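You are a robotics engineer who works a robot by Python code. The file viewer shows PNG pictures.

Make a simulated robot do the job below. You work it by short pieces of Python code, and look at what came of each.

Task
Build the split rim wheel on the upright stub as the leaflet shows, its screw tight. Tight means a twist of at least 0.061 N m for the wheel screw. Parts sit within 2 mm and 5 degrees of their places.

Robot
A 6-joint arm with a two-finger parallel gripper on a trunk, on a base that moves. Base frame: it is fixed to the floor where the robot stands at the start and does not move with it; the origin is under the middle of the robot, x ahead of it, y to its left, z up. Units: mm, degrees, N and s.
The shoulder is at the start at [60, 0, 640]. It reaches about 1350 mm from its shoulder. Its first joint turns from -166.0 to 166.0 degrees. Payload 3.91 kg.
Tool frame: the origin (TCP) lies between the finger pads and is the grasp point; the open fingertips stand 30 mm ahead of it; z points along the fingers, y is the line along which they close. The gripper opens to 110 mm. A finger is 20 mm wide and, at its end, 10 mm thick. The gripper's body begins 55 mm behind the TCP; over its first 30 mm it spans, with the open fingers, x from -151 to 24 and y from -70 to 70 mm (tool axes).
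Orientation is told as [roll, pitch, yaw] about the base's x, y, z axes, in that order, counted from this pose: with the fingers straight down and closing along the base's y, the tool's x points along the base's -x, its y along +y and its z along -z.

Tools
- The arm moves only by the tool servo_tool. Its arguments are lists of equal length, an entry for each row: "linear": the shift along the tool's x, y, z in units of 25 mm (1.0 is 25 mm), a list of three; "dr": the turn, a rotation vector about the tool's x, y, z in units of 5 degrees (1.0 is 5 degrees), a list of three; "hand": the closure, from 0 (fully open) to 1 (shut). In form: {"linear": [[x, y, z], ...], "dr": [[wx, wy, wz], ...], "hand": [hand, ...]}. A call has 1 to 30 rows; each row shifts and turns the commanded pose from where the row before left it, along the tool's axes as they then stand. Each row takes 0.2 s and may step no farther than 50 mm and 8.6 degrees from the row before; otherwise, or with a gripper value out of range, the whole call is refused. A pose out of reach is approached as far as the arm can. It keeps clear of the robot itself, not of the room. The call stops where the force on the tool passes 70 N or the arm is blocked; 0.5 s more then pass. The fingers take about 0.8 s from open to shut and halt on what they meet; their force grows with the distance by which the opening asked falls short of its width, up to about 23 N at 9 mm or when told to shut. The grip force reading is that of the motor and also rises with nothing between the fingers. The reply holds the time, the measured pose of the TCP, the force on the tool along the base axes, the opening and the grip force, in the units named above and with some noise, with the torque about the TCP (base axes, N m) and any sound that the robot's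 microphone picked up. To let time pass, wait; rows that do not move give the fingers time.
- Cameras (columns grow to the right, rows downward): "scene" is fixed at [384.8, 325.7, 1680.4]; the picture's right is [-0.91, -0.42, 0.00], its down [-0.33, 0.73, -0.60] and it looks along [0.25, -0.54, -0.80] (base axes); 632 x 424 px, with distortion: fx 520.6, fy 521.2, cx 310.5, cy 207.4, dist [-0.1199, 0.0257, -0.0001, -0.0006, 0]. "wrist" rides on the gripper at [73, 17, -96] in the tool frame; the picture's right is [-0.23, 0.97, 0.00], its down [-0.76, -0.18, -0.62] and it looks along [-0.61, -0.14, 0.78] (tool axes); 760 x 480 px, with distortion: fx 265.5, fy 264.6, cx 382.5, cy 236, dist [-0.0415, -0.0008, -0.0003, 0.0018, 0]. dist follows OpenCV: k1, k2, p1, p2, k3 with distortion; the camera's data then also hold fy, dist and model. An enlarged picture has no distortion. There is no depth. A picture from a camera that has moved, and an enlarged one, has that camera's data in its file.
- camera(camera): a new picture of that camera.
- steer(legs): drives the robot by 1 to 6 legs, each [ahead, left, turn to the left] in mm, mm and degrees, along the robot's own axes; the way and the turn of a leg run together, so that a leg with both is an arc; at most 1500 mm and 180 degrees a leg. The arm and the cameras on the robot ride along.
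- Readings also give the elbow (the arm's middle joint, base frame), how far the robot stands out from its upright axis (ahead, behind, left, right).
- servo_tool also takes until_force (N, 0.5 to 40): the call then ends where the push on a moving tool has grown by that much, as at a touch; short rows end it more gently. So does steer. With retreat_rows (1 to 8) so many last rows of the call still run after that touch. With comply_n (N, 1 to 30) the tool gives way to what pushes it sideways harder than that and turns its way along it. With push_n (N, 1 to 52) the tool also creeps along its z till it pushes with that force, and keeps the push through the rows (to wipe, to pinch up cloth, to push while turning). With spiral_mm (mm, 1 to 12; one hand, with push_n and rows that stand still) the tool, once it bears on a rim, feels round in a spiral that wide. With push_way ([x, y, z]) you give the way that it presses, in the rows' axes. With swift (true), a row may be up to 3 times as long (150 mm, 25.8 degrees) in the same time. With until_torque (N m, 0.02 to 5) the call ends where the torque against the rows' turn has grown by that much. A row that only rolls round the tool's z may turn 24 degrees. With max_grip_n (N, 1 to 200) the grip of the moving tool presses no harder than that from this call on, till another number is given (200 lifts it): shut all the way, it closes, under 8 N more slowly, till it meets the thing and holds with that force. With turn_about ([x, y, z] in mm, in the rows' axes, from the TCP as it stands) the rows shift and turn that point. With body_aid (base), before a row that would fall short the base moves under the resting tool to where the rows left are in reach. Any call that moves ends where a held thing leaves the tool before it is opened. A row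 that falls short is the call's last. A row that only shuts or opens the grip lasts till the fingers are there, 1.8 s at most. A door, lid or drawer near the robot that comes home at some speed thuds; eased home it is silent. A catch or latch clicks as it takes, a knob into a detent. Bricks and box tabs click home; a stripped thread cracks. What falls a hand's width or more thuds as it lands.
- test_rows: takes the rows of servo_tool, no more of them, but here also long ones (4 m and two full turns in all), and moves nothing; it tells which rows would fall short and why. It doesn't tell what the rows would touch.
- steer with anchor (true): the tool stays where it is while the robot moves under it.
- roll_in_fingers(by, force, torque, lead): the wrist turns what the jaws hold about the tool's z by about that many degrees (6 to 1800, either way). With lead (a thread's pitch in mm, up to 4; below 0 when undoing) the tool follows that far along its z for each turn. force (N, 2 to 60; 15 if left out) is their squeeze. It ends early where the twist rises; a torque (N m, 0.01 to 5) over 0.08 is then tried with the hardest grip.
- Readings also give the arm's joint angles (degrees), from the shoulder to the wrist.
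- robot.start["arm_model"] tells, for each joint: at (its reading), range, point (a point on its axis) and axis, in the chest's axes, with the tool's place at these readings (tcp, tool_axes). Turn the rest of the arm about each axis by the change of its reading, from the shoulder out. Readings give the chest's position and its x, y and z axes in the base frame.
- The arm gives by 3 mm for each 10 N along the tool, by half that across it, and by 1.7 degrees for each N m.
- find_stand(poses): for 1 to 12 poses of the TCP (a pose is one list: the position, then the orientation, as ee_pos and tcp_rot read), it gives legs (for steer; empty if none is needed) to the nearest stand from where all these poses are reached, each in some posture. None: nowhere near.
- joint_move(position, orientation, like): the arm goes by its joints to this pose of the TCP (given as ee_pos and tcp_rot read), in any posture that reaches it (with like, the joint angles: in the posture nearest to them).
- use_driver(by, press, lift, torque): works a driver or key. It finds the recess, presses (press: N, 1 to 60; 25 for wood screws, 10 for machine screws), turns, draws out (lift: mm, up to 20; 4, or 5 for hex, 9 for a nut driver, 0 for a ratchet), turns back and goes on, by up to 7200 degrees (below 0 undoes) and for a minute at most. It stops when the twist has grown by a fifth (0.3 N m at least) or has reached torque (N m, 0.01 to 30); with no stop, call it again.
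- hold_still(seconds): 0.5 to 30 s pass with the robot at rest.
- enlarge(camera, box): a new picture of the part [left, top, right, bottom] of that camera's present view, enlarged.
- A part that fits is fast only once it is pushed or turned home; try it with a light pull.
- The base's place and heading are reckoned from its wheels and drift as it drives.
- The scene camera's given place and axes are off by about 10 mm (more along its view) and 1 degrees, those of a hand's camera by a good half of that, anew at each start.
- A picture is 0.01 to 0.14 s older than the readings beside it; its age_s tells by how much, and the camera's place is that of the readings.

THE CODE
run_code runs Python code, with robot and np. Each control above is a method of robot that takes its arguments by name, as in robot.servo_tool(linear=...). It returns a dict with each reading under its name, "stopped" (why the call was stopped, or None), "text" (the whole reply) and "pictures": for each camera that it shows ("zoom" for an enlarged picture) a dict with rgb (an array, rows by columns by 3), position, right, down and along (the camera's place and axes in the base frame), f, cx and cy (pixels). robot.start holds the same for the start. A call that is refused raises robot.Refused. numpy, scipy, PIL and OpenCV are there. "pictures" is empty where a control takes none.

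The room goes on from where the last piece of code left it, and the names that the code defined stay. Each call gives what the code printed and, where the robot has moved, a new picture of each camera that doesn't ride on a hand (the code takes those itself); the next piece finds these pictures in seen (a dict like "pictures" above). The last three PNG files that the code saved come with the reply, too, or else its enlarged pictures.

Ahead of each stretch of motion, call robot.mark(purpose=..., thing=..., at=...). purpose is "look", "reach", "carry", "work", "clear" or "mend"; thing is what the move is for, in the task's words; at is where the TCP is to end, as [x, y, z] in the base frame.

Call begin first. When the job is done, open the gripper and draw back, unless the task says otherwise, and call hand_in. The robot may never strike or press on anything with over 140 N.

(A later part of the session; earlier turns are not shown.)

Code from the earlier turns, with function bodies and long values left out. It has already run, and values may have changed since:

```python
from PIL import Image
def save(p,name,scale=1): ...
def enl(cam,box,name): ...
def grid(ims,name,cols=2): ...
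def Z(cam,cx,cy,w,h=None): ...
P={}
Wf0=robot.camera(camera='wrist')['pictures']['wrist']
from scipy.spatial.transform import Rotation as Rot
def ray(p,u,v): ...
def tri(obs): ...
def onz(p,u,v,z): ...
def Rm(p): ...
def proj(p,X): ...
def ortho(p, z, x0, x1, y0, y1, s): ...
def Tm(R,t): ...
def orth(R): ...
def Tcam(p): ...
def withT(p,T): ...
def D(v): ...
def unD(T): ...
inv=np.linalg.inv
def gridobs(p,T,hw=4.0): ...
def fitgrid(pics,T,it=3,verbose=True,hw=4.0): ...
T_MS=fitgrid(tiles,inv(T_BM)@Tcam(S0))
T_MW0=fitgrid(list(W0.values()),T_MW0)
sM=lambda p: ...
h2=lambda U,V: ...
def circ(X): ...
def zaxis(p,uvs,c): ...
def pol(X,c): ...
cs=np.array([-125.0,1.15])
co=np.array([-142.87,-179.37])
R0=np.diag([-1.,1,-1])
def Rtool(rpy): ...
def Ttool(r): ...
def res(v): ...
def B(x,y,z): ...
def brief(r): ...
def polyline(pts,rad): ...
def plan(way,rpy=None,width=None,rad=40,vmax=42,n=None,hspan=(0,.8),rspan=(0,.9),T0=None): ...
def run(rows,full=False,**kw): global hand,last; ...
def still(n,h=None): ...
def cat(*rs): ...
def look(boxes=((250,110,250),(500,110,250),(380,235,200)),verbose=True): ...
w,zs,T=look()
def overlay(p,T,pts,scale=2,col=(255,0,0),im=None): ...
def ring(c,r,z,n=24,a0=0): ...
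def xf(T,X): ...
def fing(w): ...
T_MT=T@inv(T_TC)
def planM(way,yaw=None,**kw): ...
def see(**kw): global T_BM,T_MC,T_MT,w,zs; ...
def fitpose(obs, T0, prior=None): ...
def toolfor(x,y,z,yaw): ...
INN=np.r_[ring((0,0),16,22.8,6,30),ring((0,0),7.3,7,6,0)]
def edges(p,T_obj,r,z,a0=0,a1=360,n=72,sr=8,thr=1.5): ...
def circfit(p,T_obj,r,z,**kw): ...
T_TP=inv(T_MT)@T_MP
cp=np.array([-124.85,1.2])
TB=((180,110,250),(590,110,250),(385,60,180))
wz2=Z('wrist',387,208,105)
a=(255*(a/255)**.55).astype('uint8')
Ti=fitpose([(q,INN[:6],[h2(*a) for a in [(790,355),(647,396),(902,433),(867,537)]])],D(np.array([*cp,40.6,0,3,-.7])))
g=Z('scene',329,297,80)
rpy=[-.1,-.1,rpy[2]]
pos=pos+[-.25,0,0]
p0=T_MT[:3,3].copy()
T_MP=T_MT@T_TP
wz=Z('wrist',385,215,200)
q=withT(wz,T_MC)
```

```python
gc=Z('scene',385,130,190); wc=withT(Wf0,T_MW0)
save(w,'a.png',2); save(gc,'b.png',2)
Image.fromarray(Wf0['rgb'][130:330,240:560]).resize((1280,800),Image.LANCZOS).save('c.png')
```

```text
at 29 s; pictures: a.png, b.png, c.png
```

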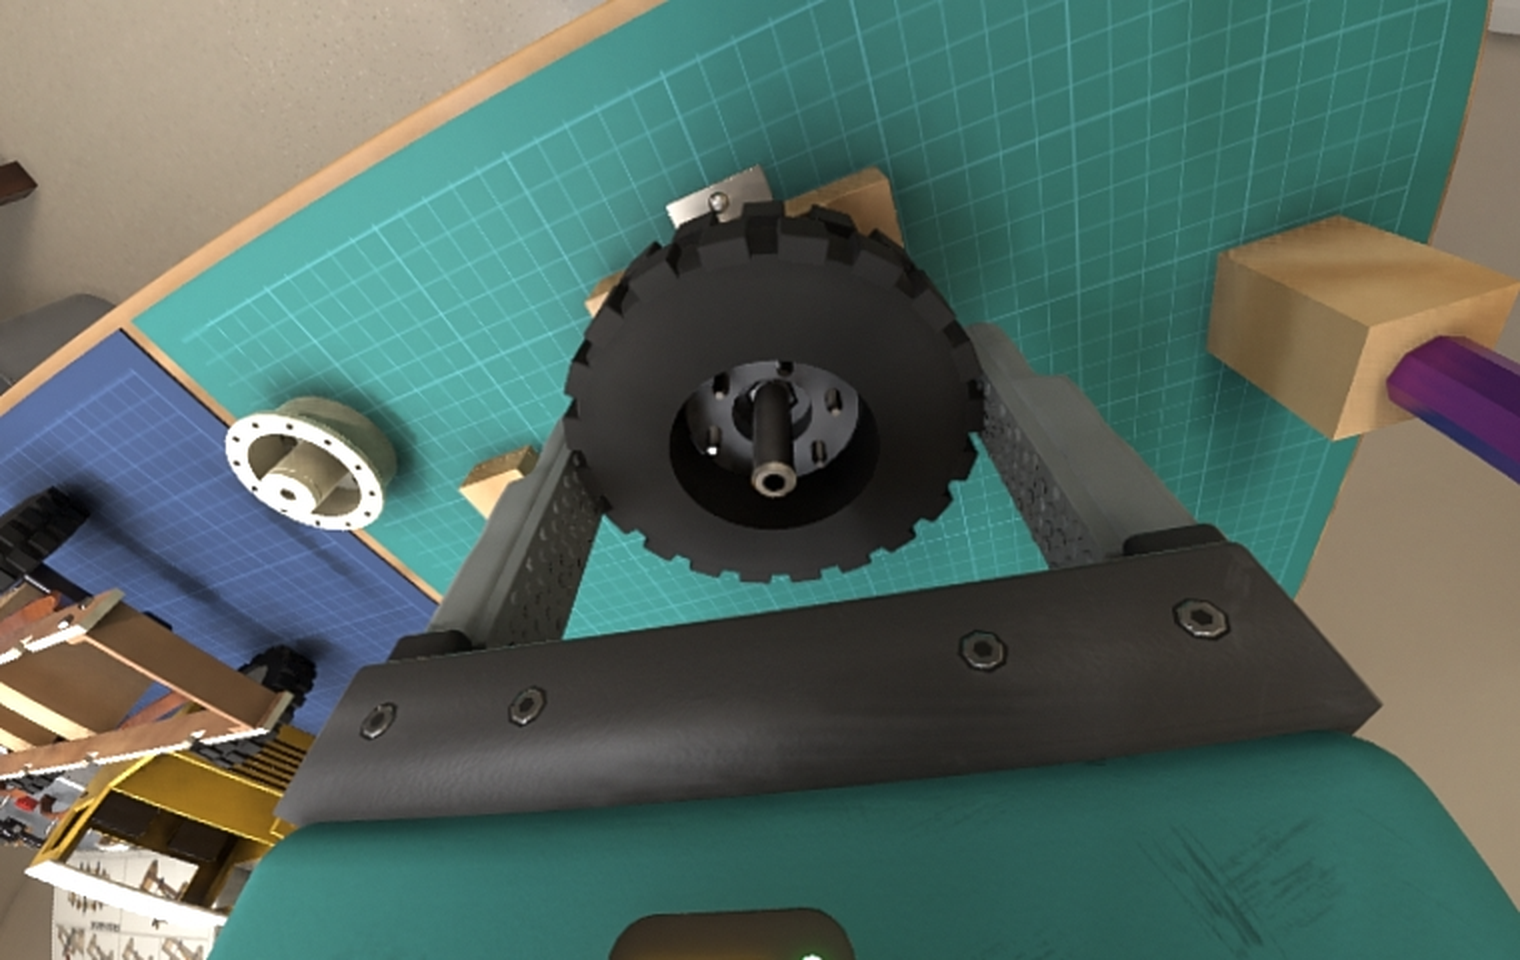

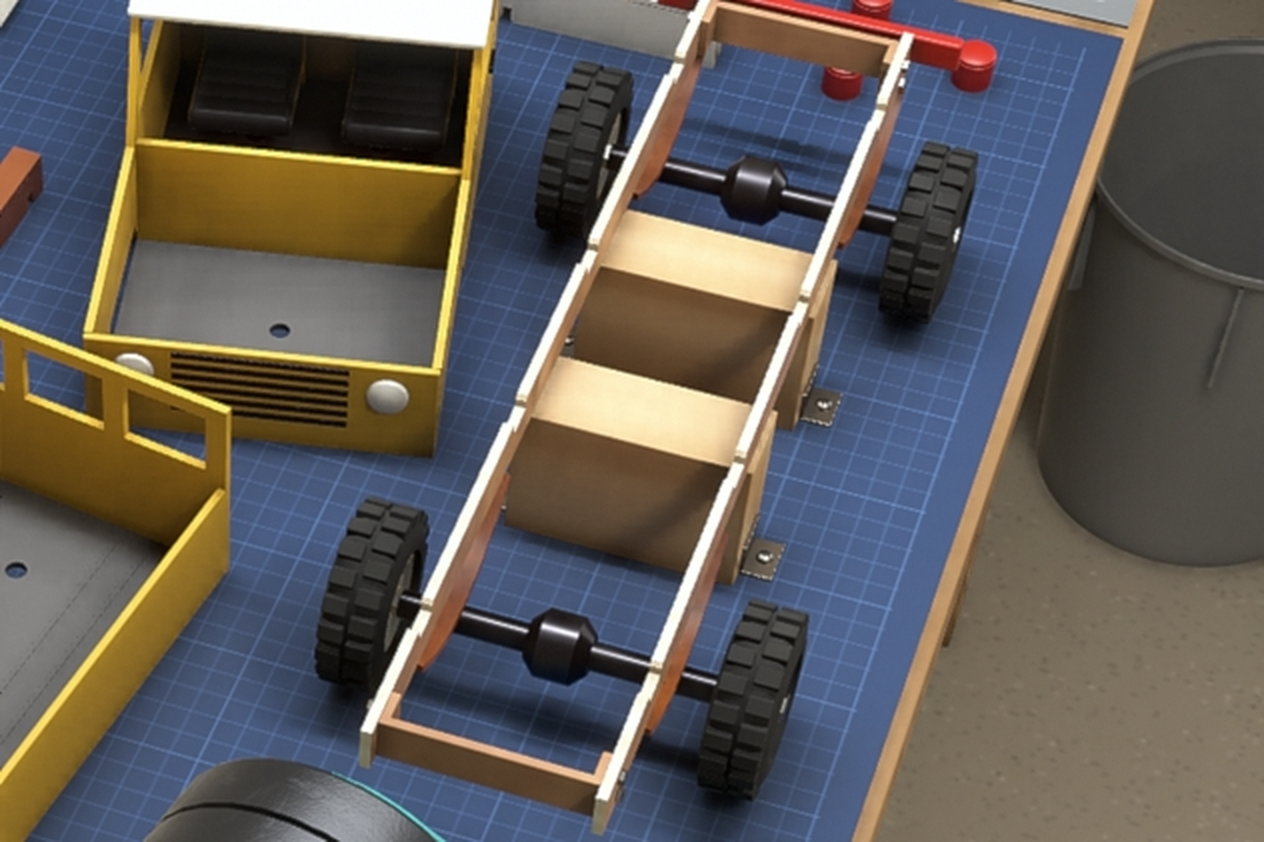

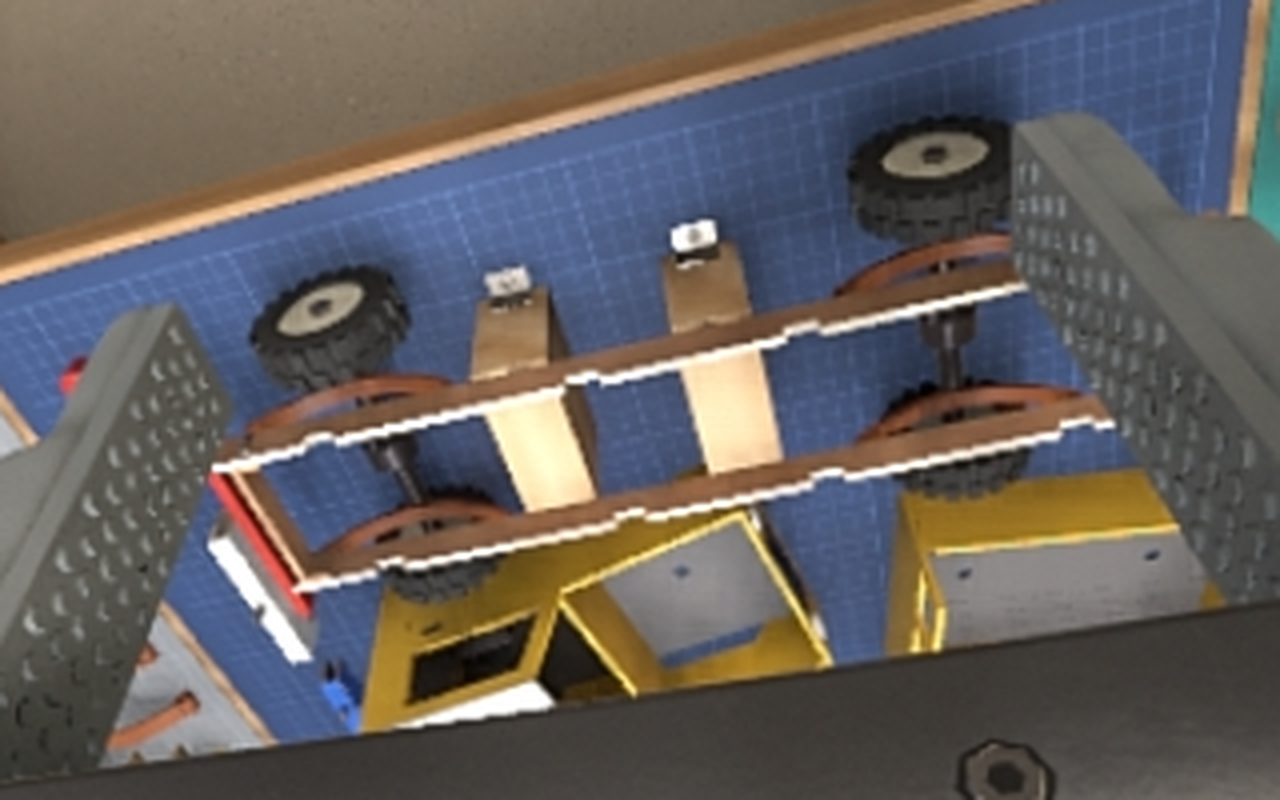

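```python
wq=withT(w,T_MC)
print(tri([(sM(gc),*h2(600,799)),(wq,*h2(84,629))]),tri([(sM(gc),*h2(367,732)),(wq,*h2(268,729))]))
p=sM(P['driver'])
print(tri([(p,409,180),(wq,*h2(1368,326))]))
for z in (56,58,60): print(z,onz(p,357,299,z),onz(p,409,180,z),onz(p,238,253,z))
print(onz(p,370,363,0),onz(p,419,250,0),onz(p,256,318,0))
for z in (120,125,130,135): print(onz(p,299,108,z))
Wd=withT(Z('wrist',680,170,160),T_MC); save(Wd,'a.png',2)
```

```text
(array([-142.26, -251.6 ,   72.94]), [0.04, 0.04]) (array([ -66.42, -252.31,   72.02]), [0.44, 0.44])
(array([-98.02, 143.14,  55.41]), [0.05, 0.05])
56 [-98.11 178.79  56.  ] [-98.18 143.35  56.  ] [-62.53 179.12  56.  ]
58 [-98.52 179.35  58.  ] [-98.59 144.    58.  ] [-63.02 179.68  58.  ]
60 [-98.92 179.91  60.  ] [-98.99 144.64  60.  ] [-63.51 180.23  60.  ]
[-97.74 178.6    0.  ] [-97.96 143.53   0.  ] [-61.78 178.83   0.  ]
[-76.75 156.72 120.  ]
[-77.99 158.38 125.  ]
[-79.22 160.04 130.  ]
[-80.46 161.69 135.  ]
at 29 s; pictures: a.png
```

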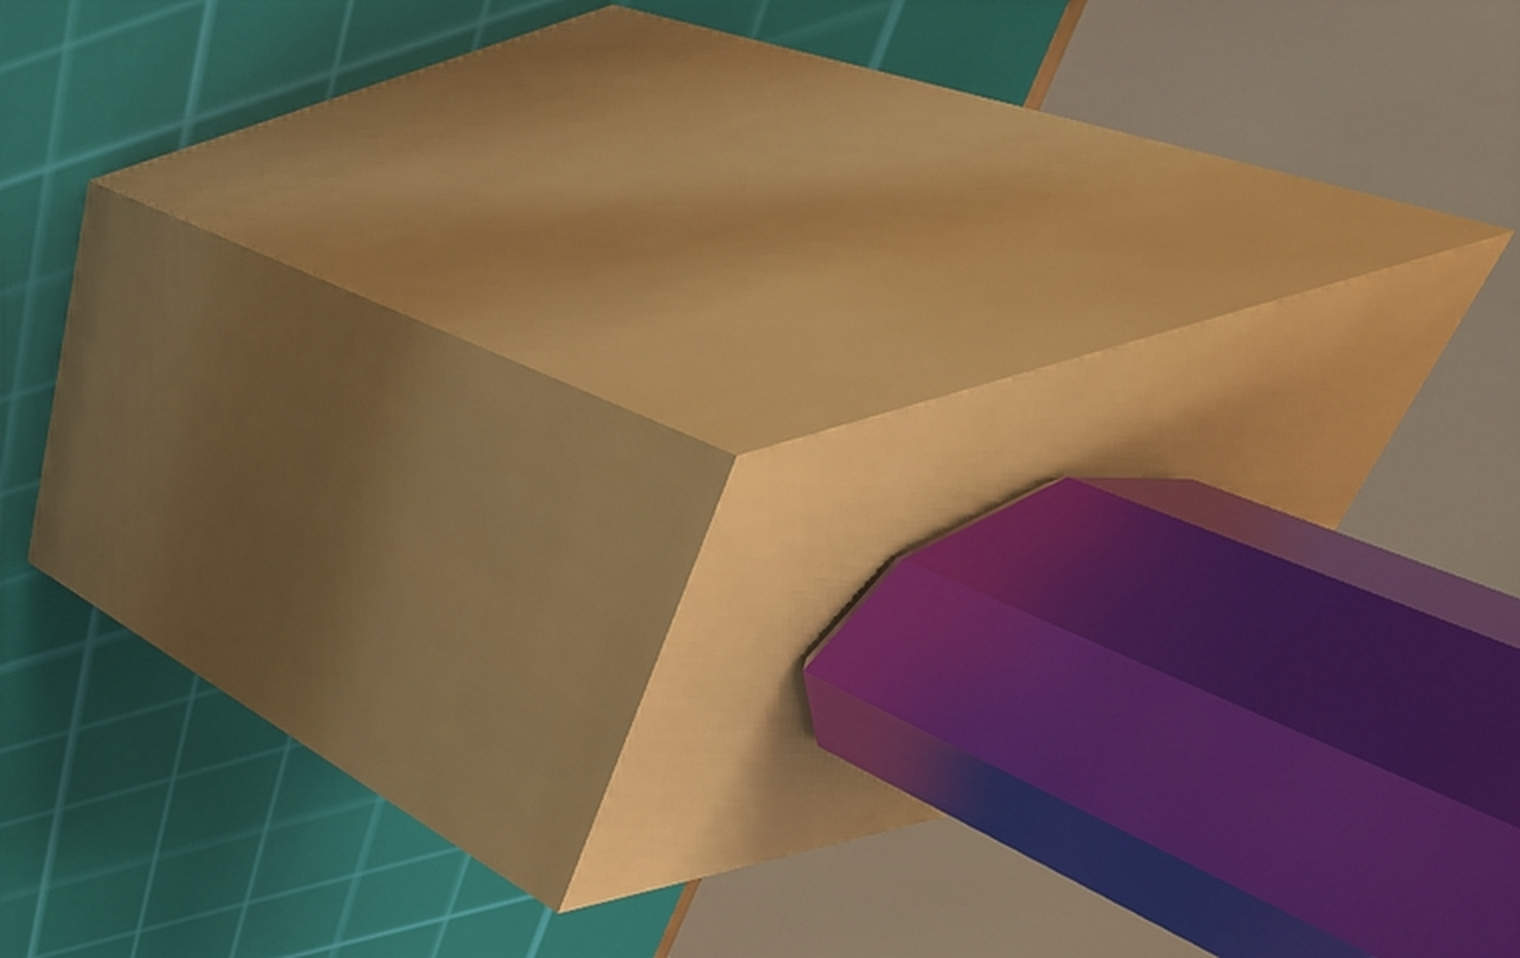

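```python
p0=T_MT[:3,3].copy()
robot.mark(purpose='clear',thing='tyre',at=B(*p0).tolist())
r=run(still(1,0.0))
robot.mark(purpose='reach',thing='outer rim half',at=B(*co,53).tolist())
r=run(planM([[p0[0],p0[1],148],[*co,140],[*co,74]],yaw=11,width=34,rad=[(36,70),(80,55)],hspan=(.3,.85),rspan=(.25,.9),n=12))
see()
g=Z('scene',329,292,70); save(g,'a.png',2)
wz=Z('wrist',385,185,200)
OUT=np.r_[ring((0,0),24.6,21.46,12,0),ring((0,0),16,3.8,6,0)]
To=D(np.array([*co,0,0,0,51.05]))
Image.fromarray(overlay(wz,T_MC,xf(To,np.r_[OUT,ring((0,0),2.85,31,12)]))).save('b.png')
```

```text
t 29.7 pos [536.4, -64.7, 876.1] rot [0.2, 0.5, -5.3] F [0.4, -0.9, 0.5] T [0.01, 0.03, 0.02] w 109.7 g 0.0 STOP: None
t 32.7 pos [524.3, -247.4, 870.4] rot [-0.1, 0.1, 13.4] F [0.4, -0.7, 0.1] T [-0.01, -0.01, 0.02] w 33.8 g 0.2 STOP: None
B<-M here [659.18 -61.52 797.23  -0.02   0.12   2.59] tool in M [-143.29 -179.62   72.81   -0.1    -0.03   10.81] by readings [-144.78 -180.48   71.52   -0.11    0.09   10.69]
at 33 s; pictures: scene, a.png, b.png
```

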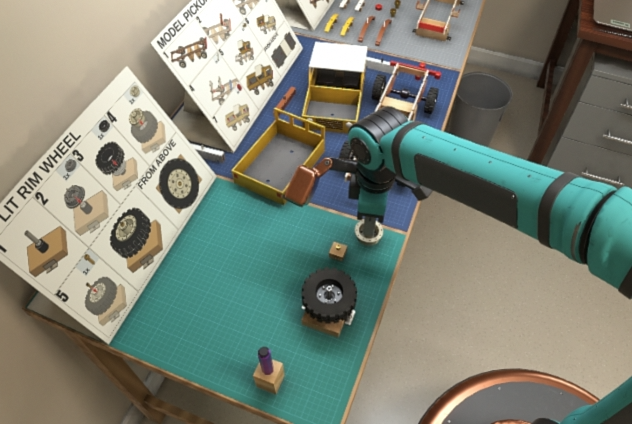

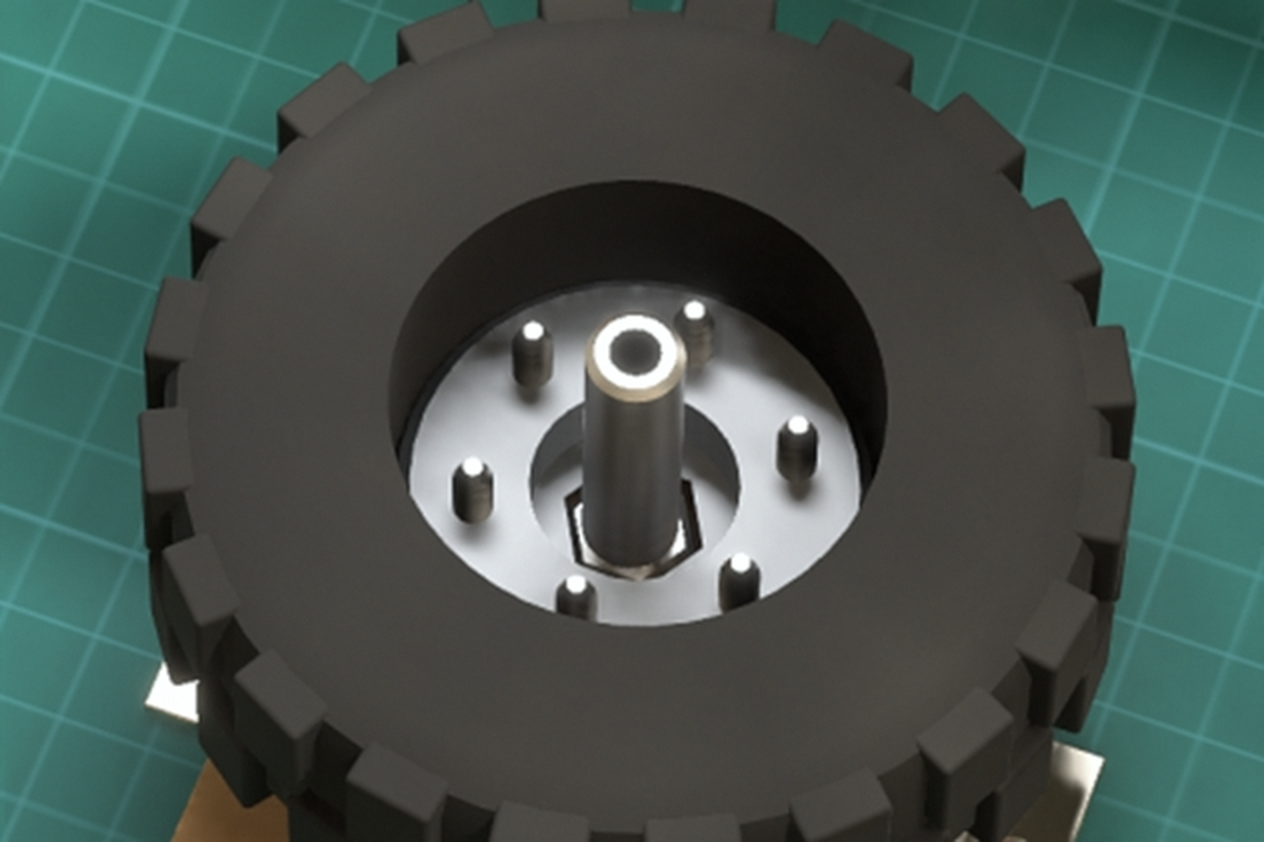

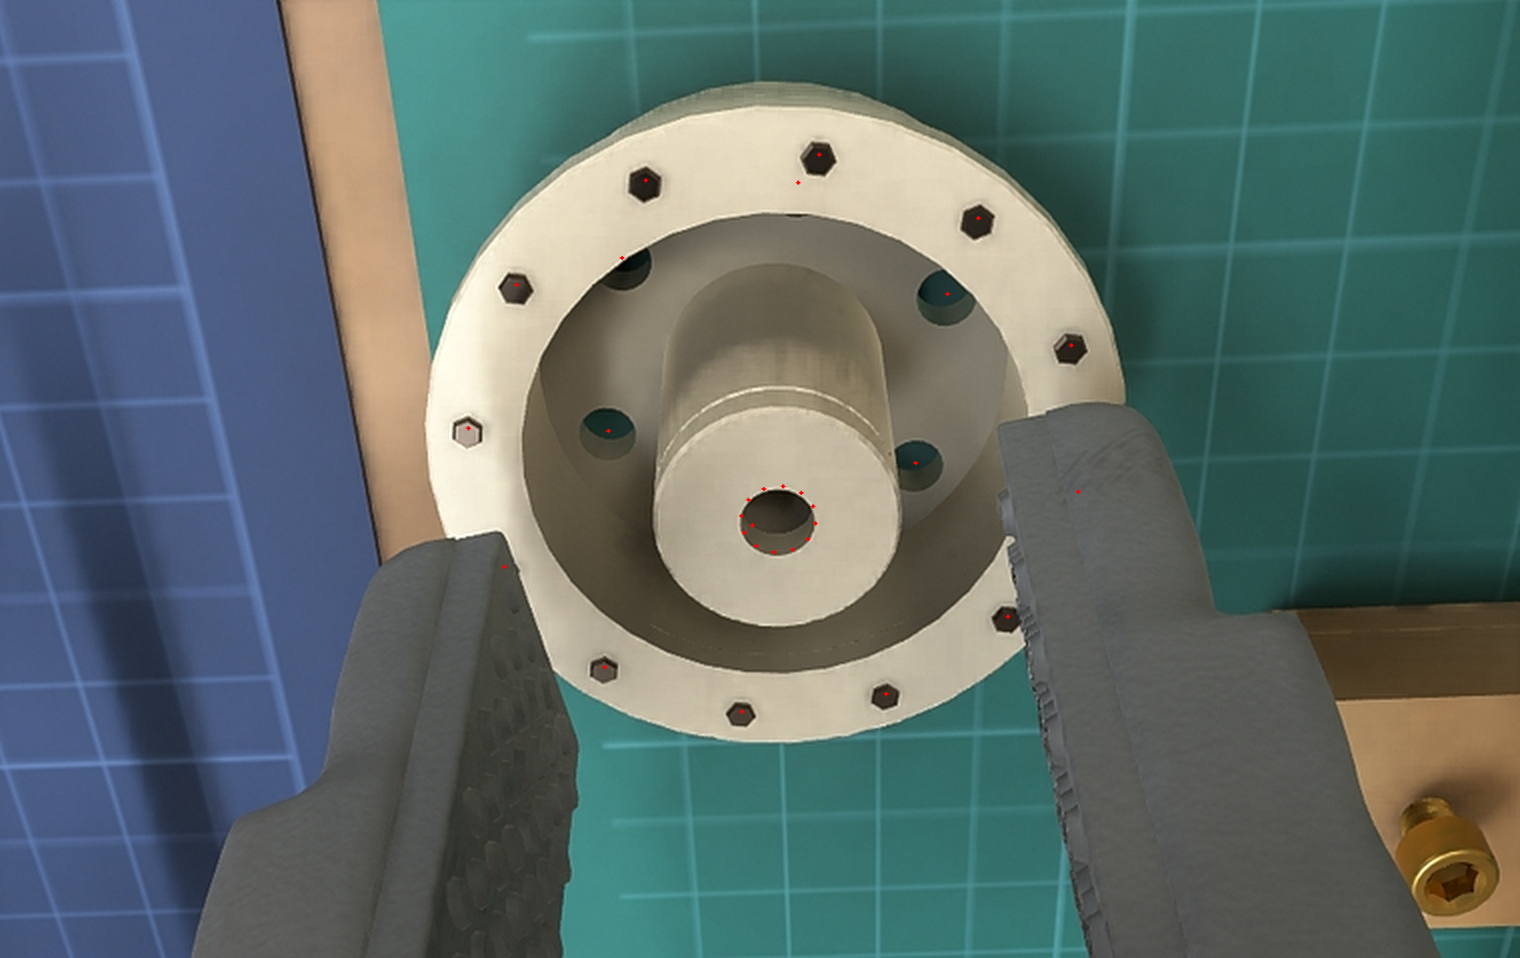

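```python
ptips=[h2(*a) for a in [(533,330),(694,309),(798,423),(740,562),(576,583),(472,465)]]
zz,cc=zaxis(sM(g),ptips,cs); print('pins',zz,cc,pol([onz(sM(g),*a,zz) for a in ptips],cc[0])[1]%60)
print('tyre',circfit(sM(g),D(np.array([*cs,42.7,0,0,0])),24,30))
csw=np.array([-99.76,-118.63]); u=proj(withT(w,T_MC),[*csw,22]); Ws1=withT(Z('wrist',*u,100),T_MC)
co=np.array([-142.65,-179.4])
r=run(planM([[*co,53]],yaw=11,width=29,n=5)); see()
if np.abs(T_MT[:2,3]-co).max()<2 and 51.3<T_MT[2,3]<55:
    r=run(still(1,1.0)); see()
wz=Z('wrist',385,200,200)
Image.fromarray(overlay(wz,T_MC,xf(To,np.r_[OUT,ring((0,0),2.85,31,12)]))).save('a.png')
g=Z('scene',369,230,60); Image.fromarray(overlay(g,T_MS,xf(To,OUT[:12]))).save('b.png'); save(Ws1,'c.png',2)
```

```text
pins 63.26 (array([-125.24,    1.07]), np.float64(15.99), np.float64(0.04)) [29.22 29.28 29.57 29.16 29.26 28.9 ]
tyre (array([-125.27,    1.18,   72.7 ]), np.float64(24.02), 72, 0.026)
t 34.1 pos [525.9, -246.6, 850.9] rot [0.0, 0.1, 14.0] F [0.2, -0.3, -0.7] T [0.03, -0.01, 0.02] w 30.7 g 0.2 STOP: None
B<-M here [660.   -60.22 796.91   0.     0.12   2.67] tool in M [-142.76 -179.92   53.69   -0.03   -0.02   11.33] by readings [-141.66 -178.9    53.31   -0.01    0.1    11.29]
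t 34.9 pos [524.9, -247.3, 851.5] rot [0.1, 0.1, 14.0] F [-1.1, 0.1, 0.1] T [-0.02, -0.03, -0.02] w 18.2 g 22.9 STOP: None
B<-M here [658.9  -61.39 797.79  -0.01   0.13   2.7 ] tool in M [-142.74 -179.38   53.36    0.09   -0.02   11.3 ] by readings [-143.79 -180.57   54.29    0.09    0.11   11.29]
at 35 s; pictures: scene, a.png, b.png, c.png
```

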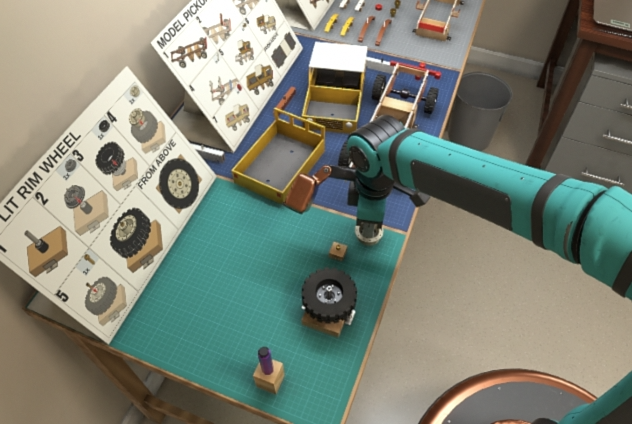

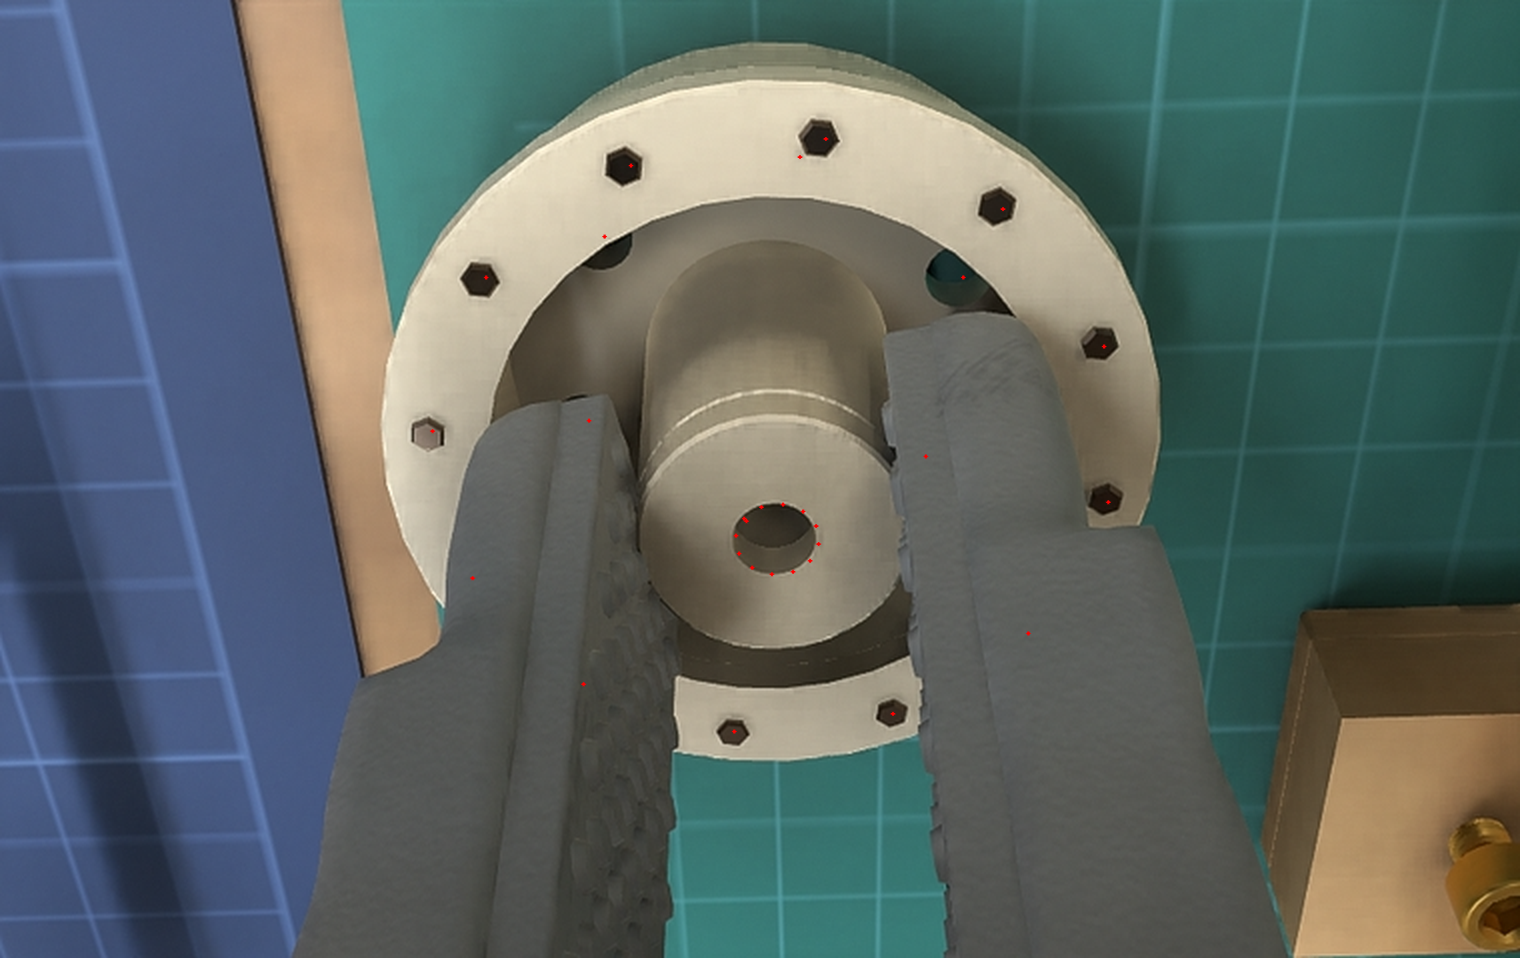

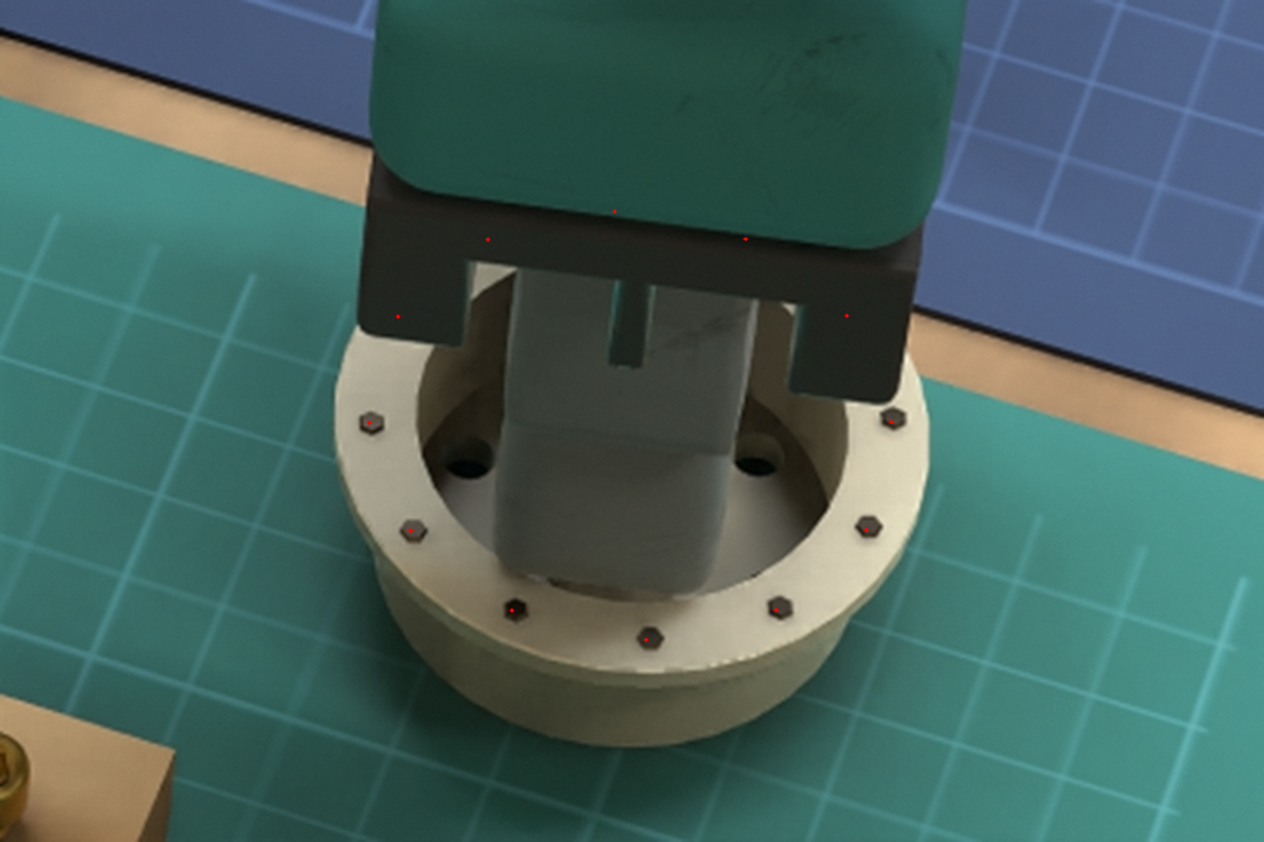

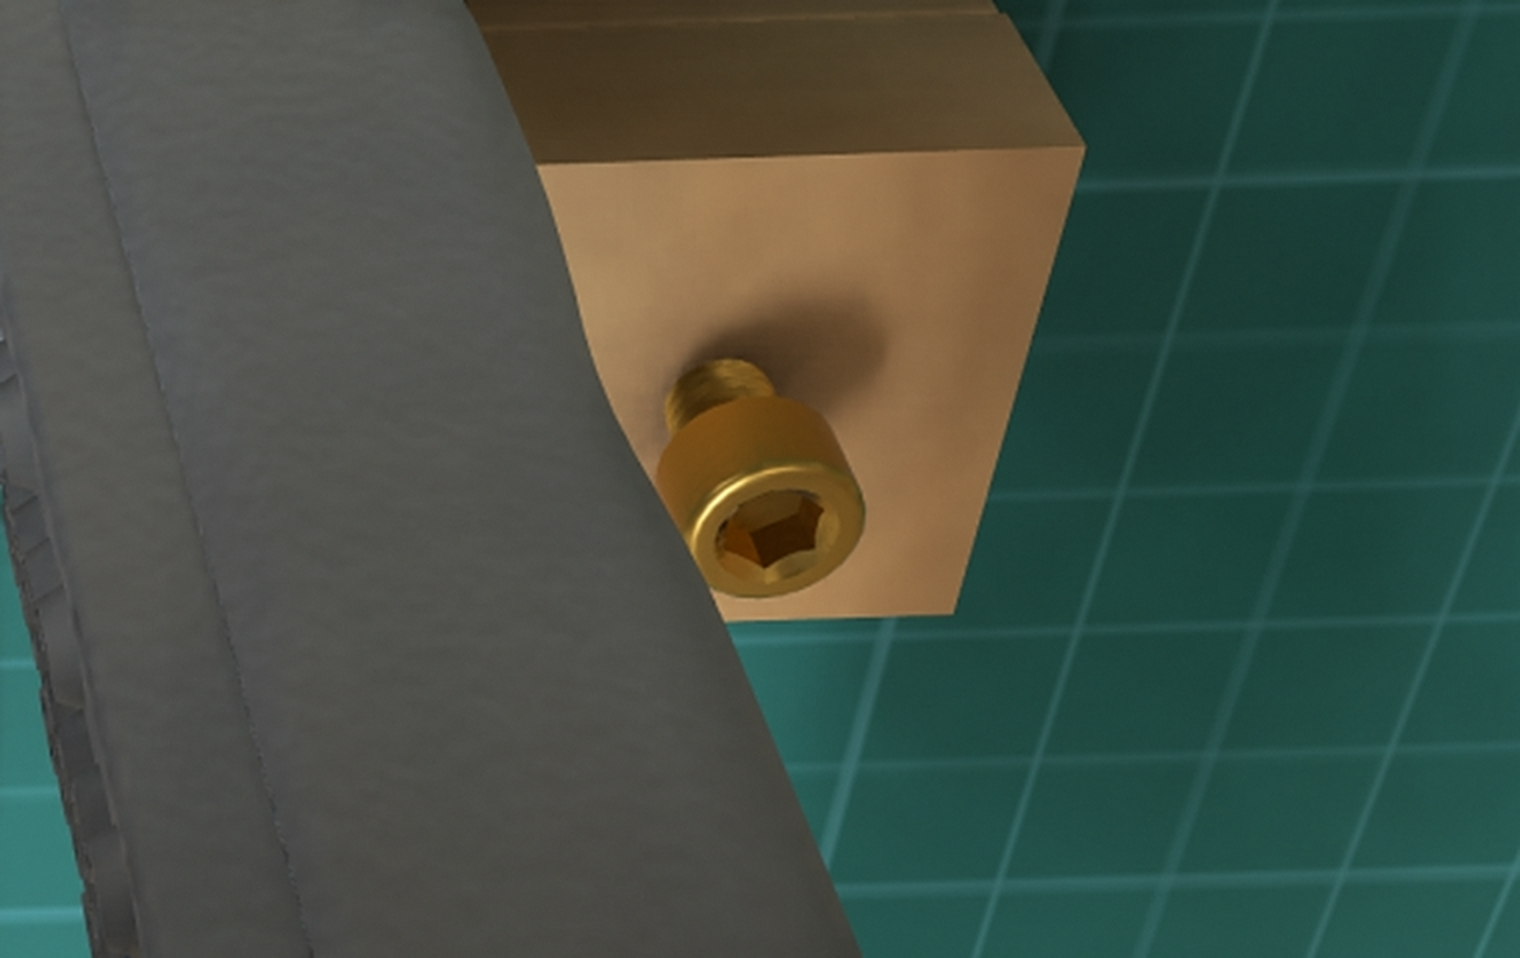

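```python
uvo=[h2(*a) for a in [(428,434),(480,279),(624,167),(818,139),(997,207),(1100,344),(1105,500),(891,714),(733,733),(774,538)]]
uvs=[h2(*a) for a in [(371,422),(413,530),(515,608),(650,637),(780,607),(869,526),(893,418)]]
OUTP=np.r_[OUT[:12],[[0,0,31]]]
T_MP=fitpose([(withT(wz,T_MC),OUTP,uvo),(sM(g),OUTP,uvs*2)],To,prior=[9,9,9,.5,.5,9]); print(unD(T_MP))
T_TP=inv(T_MT)@T_MP; wz_o=wz
cp=np.array([-125.15,1.1])
pos,rpy=toolfor(*cp,88,29.25); print(pos,rpy)
assert abs(rpy[0])<1 and abs(rpy[1])<1
robot.mark(purpose='carry',thing='outer rim half',at=B(*toolfor(*cp,55,29.25)[0]).tolist())
p0=T_MT[:3,3]
r=run(planM([[p0[0],p0[1],172],[pos[0],pos[1],172],pos],yaw=rpy,rad=[(95,80),(70,26)],n=13,rspan=(.1,.8)))
see(boxes=TB); T_MP=T_MT@T_TP; print('part',unD(T_MP))
wz=Z('wrist',385,200,200)
Image.fromarray(overlay(wz,T_MC,np.r_[xf(T_MP,OUTP),ring((-125.27,1.18),24,72.7)])).save('a.png')
g=Z('scene',329,283,70); Image.fromarray(overlay(g,T_MS,np.r_[xf(T_MP,OUTP),ring((-125.27,1.18),24,72.7)])).save('b.png')
```

```text
fit rms px 0.31
[-142.94 -179.65    0.17   -0.14   -0.03   51.51]
[-124.84    1.15  141.18] [  0.21   0.03 -10.96]
t 37.8 pos [535.8, -64.8, 937.2] rot [0.2, 0.4, -8.4] F [0.1, -0.1, 0.4] T [0.0, -0.01, 0.0] w 18.2 g 22.6 STOP: None
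B<-M here [659.18 -61.25 796.77   0.03   0.06   2.65] tool in M [-123.56    2.22  140.31    0.22    0.32  -11.05] by readings [-123.23    2.4   139.06    0.24    0.38  -11.11]
part [-124.15    2.21   87.12    0.12    0.29   29.16]
at 38 s; pictures: scene, a.png, b.png
```

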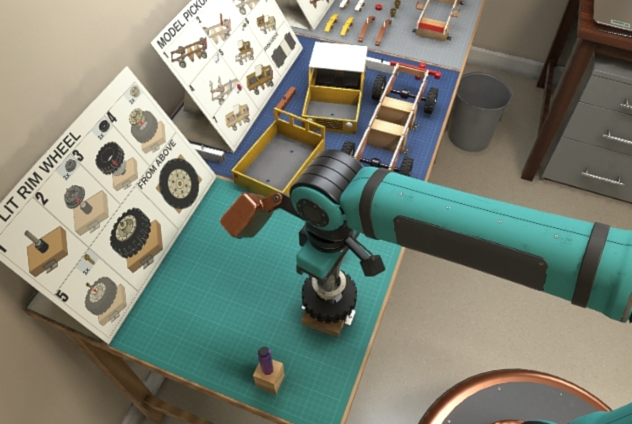

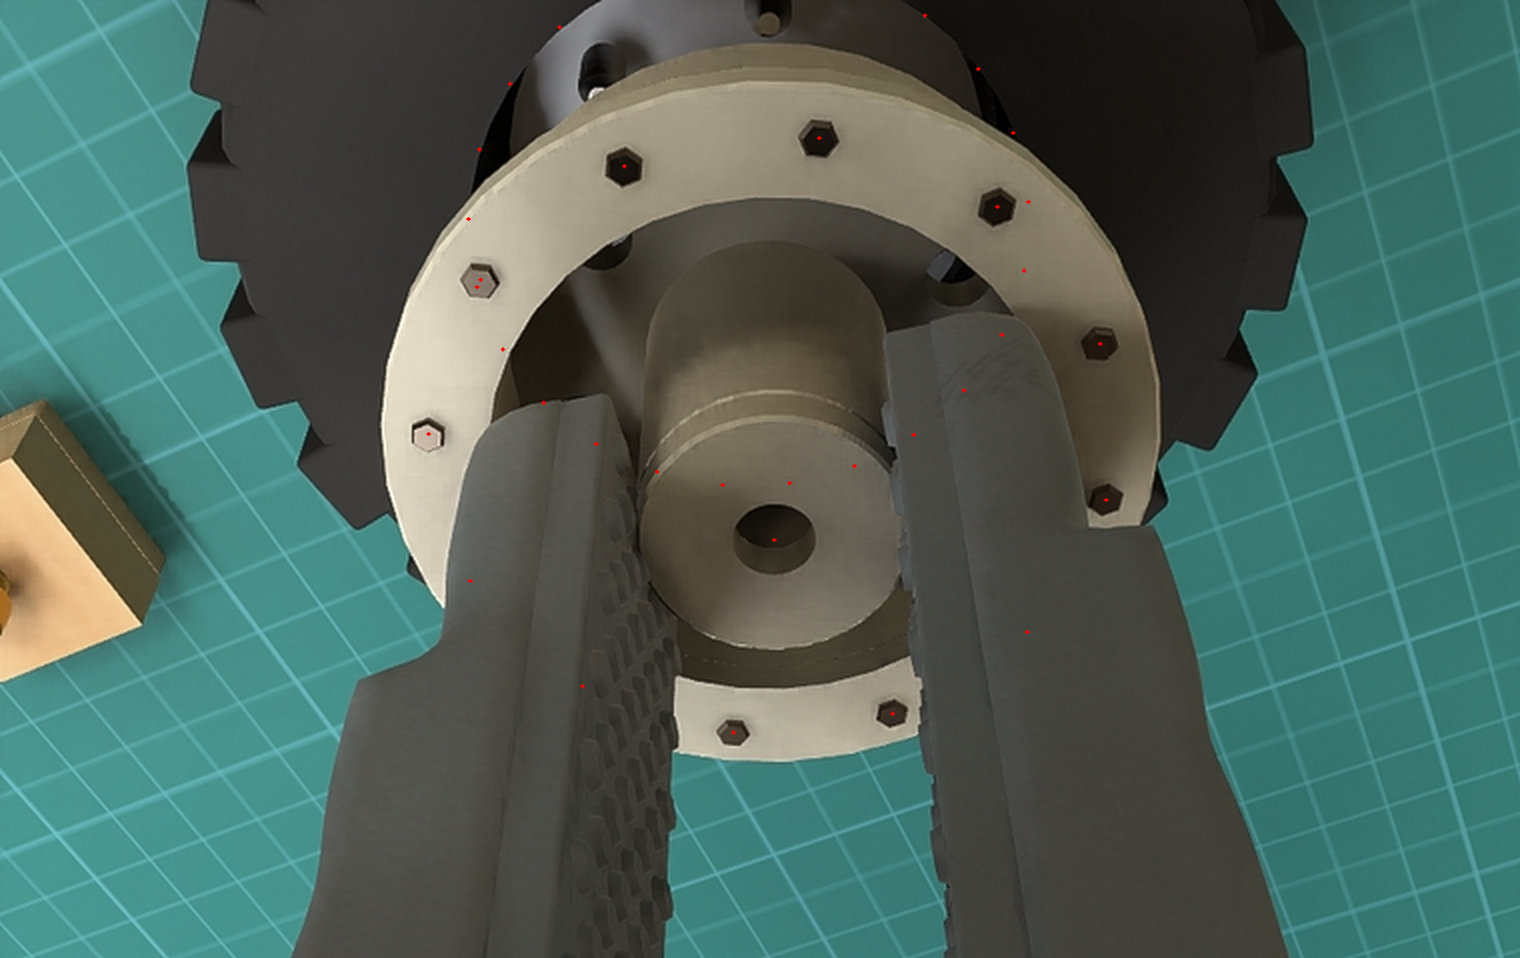

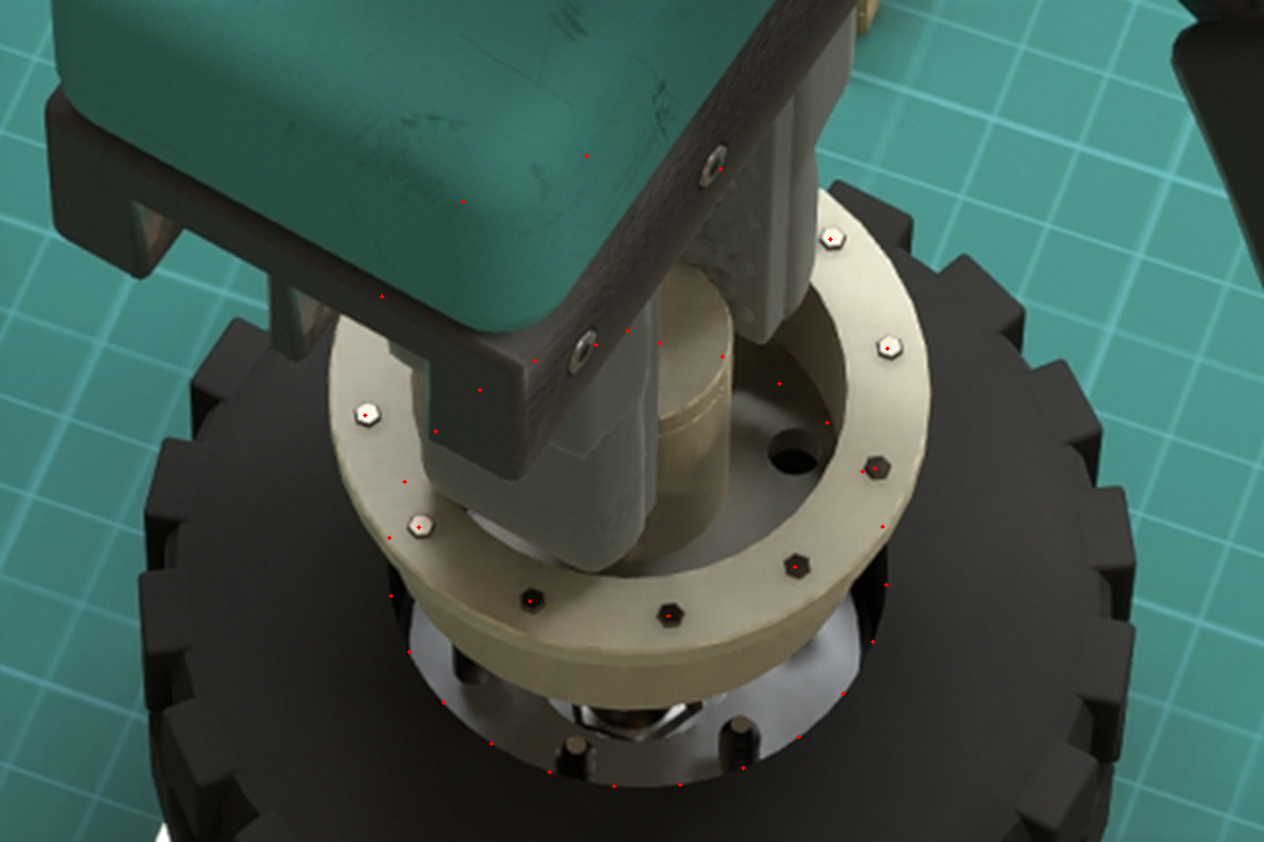

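```python
def step(c,z,yaw,n,uf=5,boxes=None,**kw):
    global T_MP
    pos,rpy=toolfor(*c,z,yaw)
    r=run(planM([pos],yaw=rpy,n=n),**({'until_force':uf} if uf else {}),**kw)
    see(boxes=boxes or TB); T_MP=T_MT@T_TP; print('PART',unD(T_MP)); return r
r=step(cp,83.2,29.25,3)
if np.linalg.norm(T_MP[:2,3]-cp)<0.9 and not r['stopped']:
    r=step(cp,75,29.25,4)
wz=Z('wrist',385,200,200)
Image.fromarray(overlay(wz,T_MC,np.r_[xf(T_MP,OUTP),ring((-125.27,1.18),24,72.7)])).save('a.png')
```

```text
t 38.7 pos [534.9, -67.4, 934.5] rot [0.0, -0.4, -8.4] F [-1.1, 0.7, -1.0] T [0.02, 0.05, -0.01] w 18.2 g 23.5 STOP: None
B<-M here [659.26 -62.65 797.98  -0.03  -0.01   2.62] tool in M [-124.42    0.87  136.54   -0.     -0.38  -11.02] by readings [-124.58   -0.33  137.61   -0.04   -0.4   -11.11]
PART [-124.39    0.59   83.36   -0.34   -0.3    29.19]
at 39 s; pictures: scene, a.png
```

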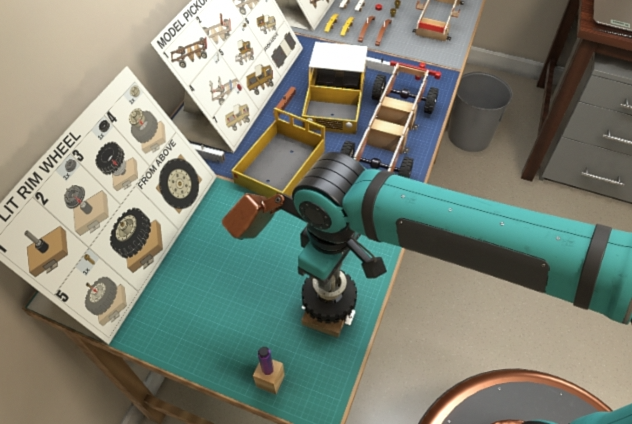

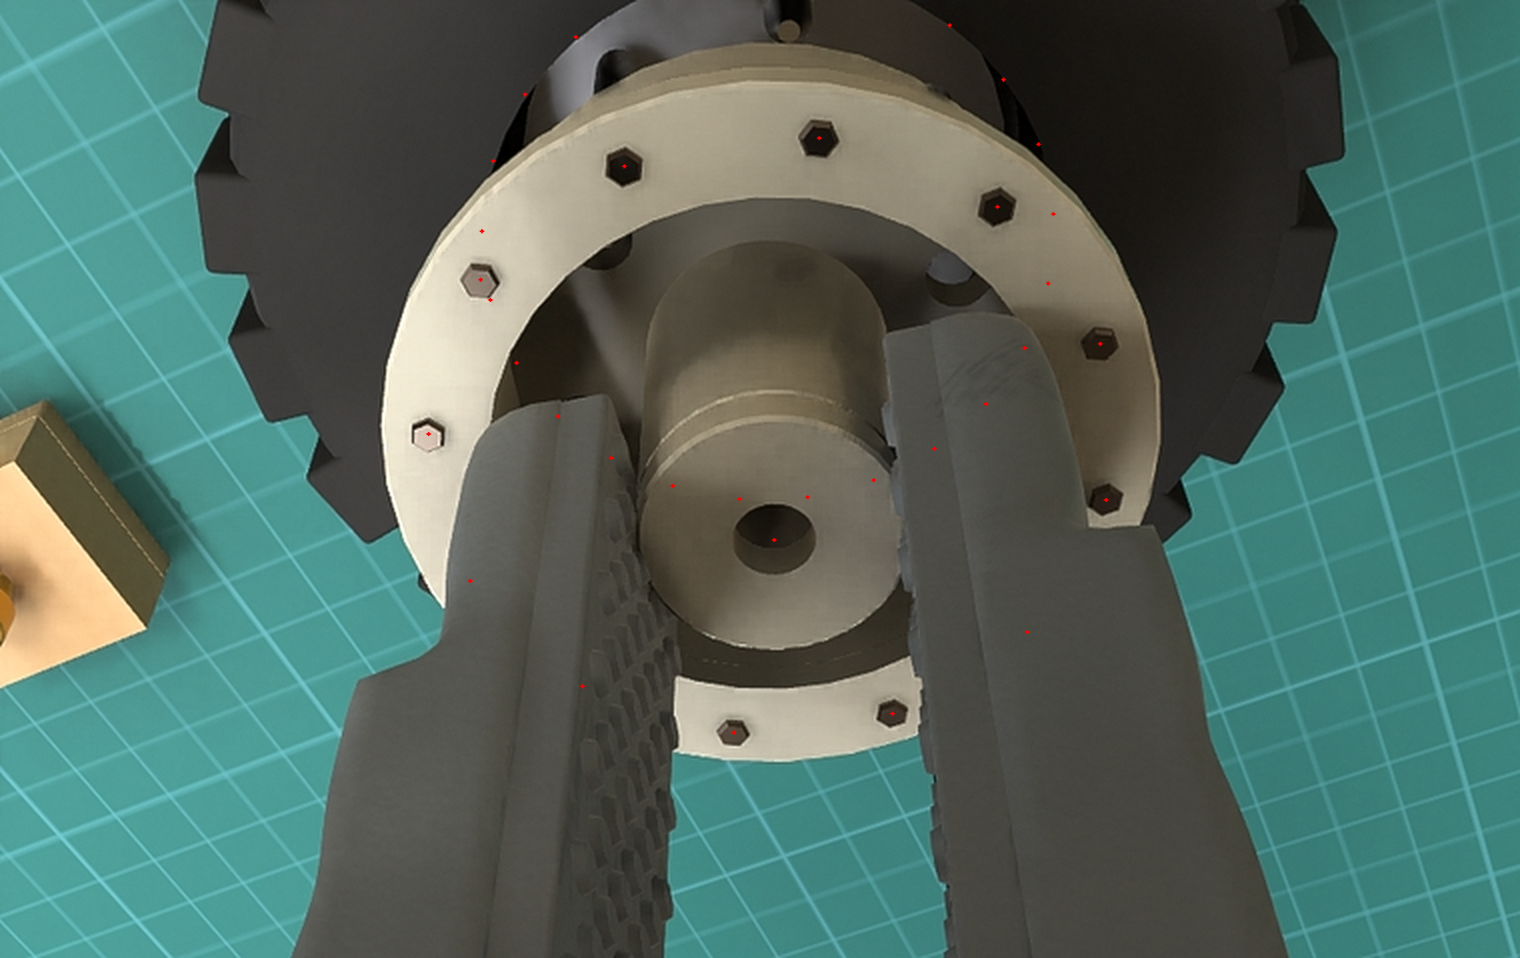

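```python
def step(c,z,yaw,n,uf=5,boxes=None,gain=.55,**kw):
    global T_MP
    v=unD(T_MT@T_TP@inv(D(np.array([0,0,0,0,0,yaw])))); tg=np.array([*c,z,0,0,0]); u=v+gain*(tg-v); u[2]=z
    T=D(u)@D(np.array([0,0,0,0,0,yaw]))@inv(T_TP); pos=T[:3,3]; rpy=Rot.from_matrix(T[:3,:3]@R0).as_euler('xyz',degrees=True)
    mid=np.array([pos[0],pos[1],T_MT[2,3]+np.clip((pos[2]-T_MT[2,3])*.4,-1.5,1.5)])
    r=run(planM([mid,pos],yaw=rpy,n=n,rad=.5,rspan=(0,1/n+.01)),**({'until_force':uf} if uf else {}),**kw)
    see(boxes=boxes or TB); T_MP=T_MT@T_TP; print('PART',unD(T_MP)); return r
r=step(cp,74.5,29.25,5)
if np.linalg.norm(T_MP[:2,3]-cp)<0.8 and not r['stopped']:
    r=step(cp,65,29.25,5)
wz=Z('wrist',385,200,200)
Image.fromarray(overlay(wz,T_MC,np.r_[xf(T_MP,OUTP),ring((-125.27,1.18),24,72.7)])).save('a.png')
g=Z('scene',329,288,70); Image.fromarray(overlay(g,T_MS,np.r_[xf(T_MP,OUTP),ring((-125.27,1.18),24,72.7)])).save('b.png')
```

```text
t 40.1 pos [534.0, -66.4, 925.8] rot [0.0, -0.3, -8.3] F [1.2, 0.5, 0.4] T [0.0, -0.05, 0.01] w 18.2 g 22.9 STOP: None
B<-M here [658.98 -61.87 797.79  -0.04   0.12   2.73] tool in M [-125.33    1.35  127.74    0.02   -0.42  -11.03] by readings [-125.27    1.91  127.84   -0.03   -0.3   -11.01]
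PART [-125.26    1.09   74.56   -0.33   -0.34   29.18]
t 41.4 pos [534.5, -67.2, 916.7] rot [0.2, 0.3, -8.3] F [1.2, 0.5, 0.1] T [0.01, -0.06, -0.03] w 18.2 g 23.0 STOP: None
B<-M here [659.08 -62.27 797.34  -0.04   0.11   2.74] tool in M [-124.91    0.97  119.12    0.27    0.17  -11.04] by readings [-124.87    0.53  118.64    0.23    0.28  -11.01]
PART [-125.36    1.     65.94    0.12    0.13   29.17]
at 41 s; pictures: scene, a.png, b.png
```

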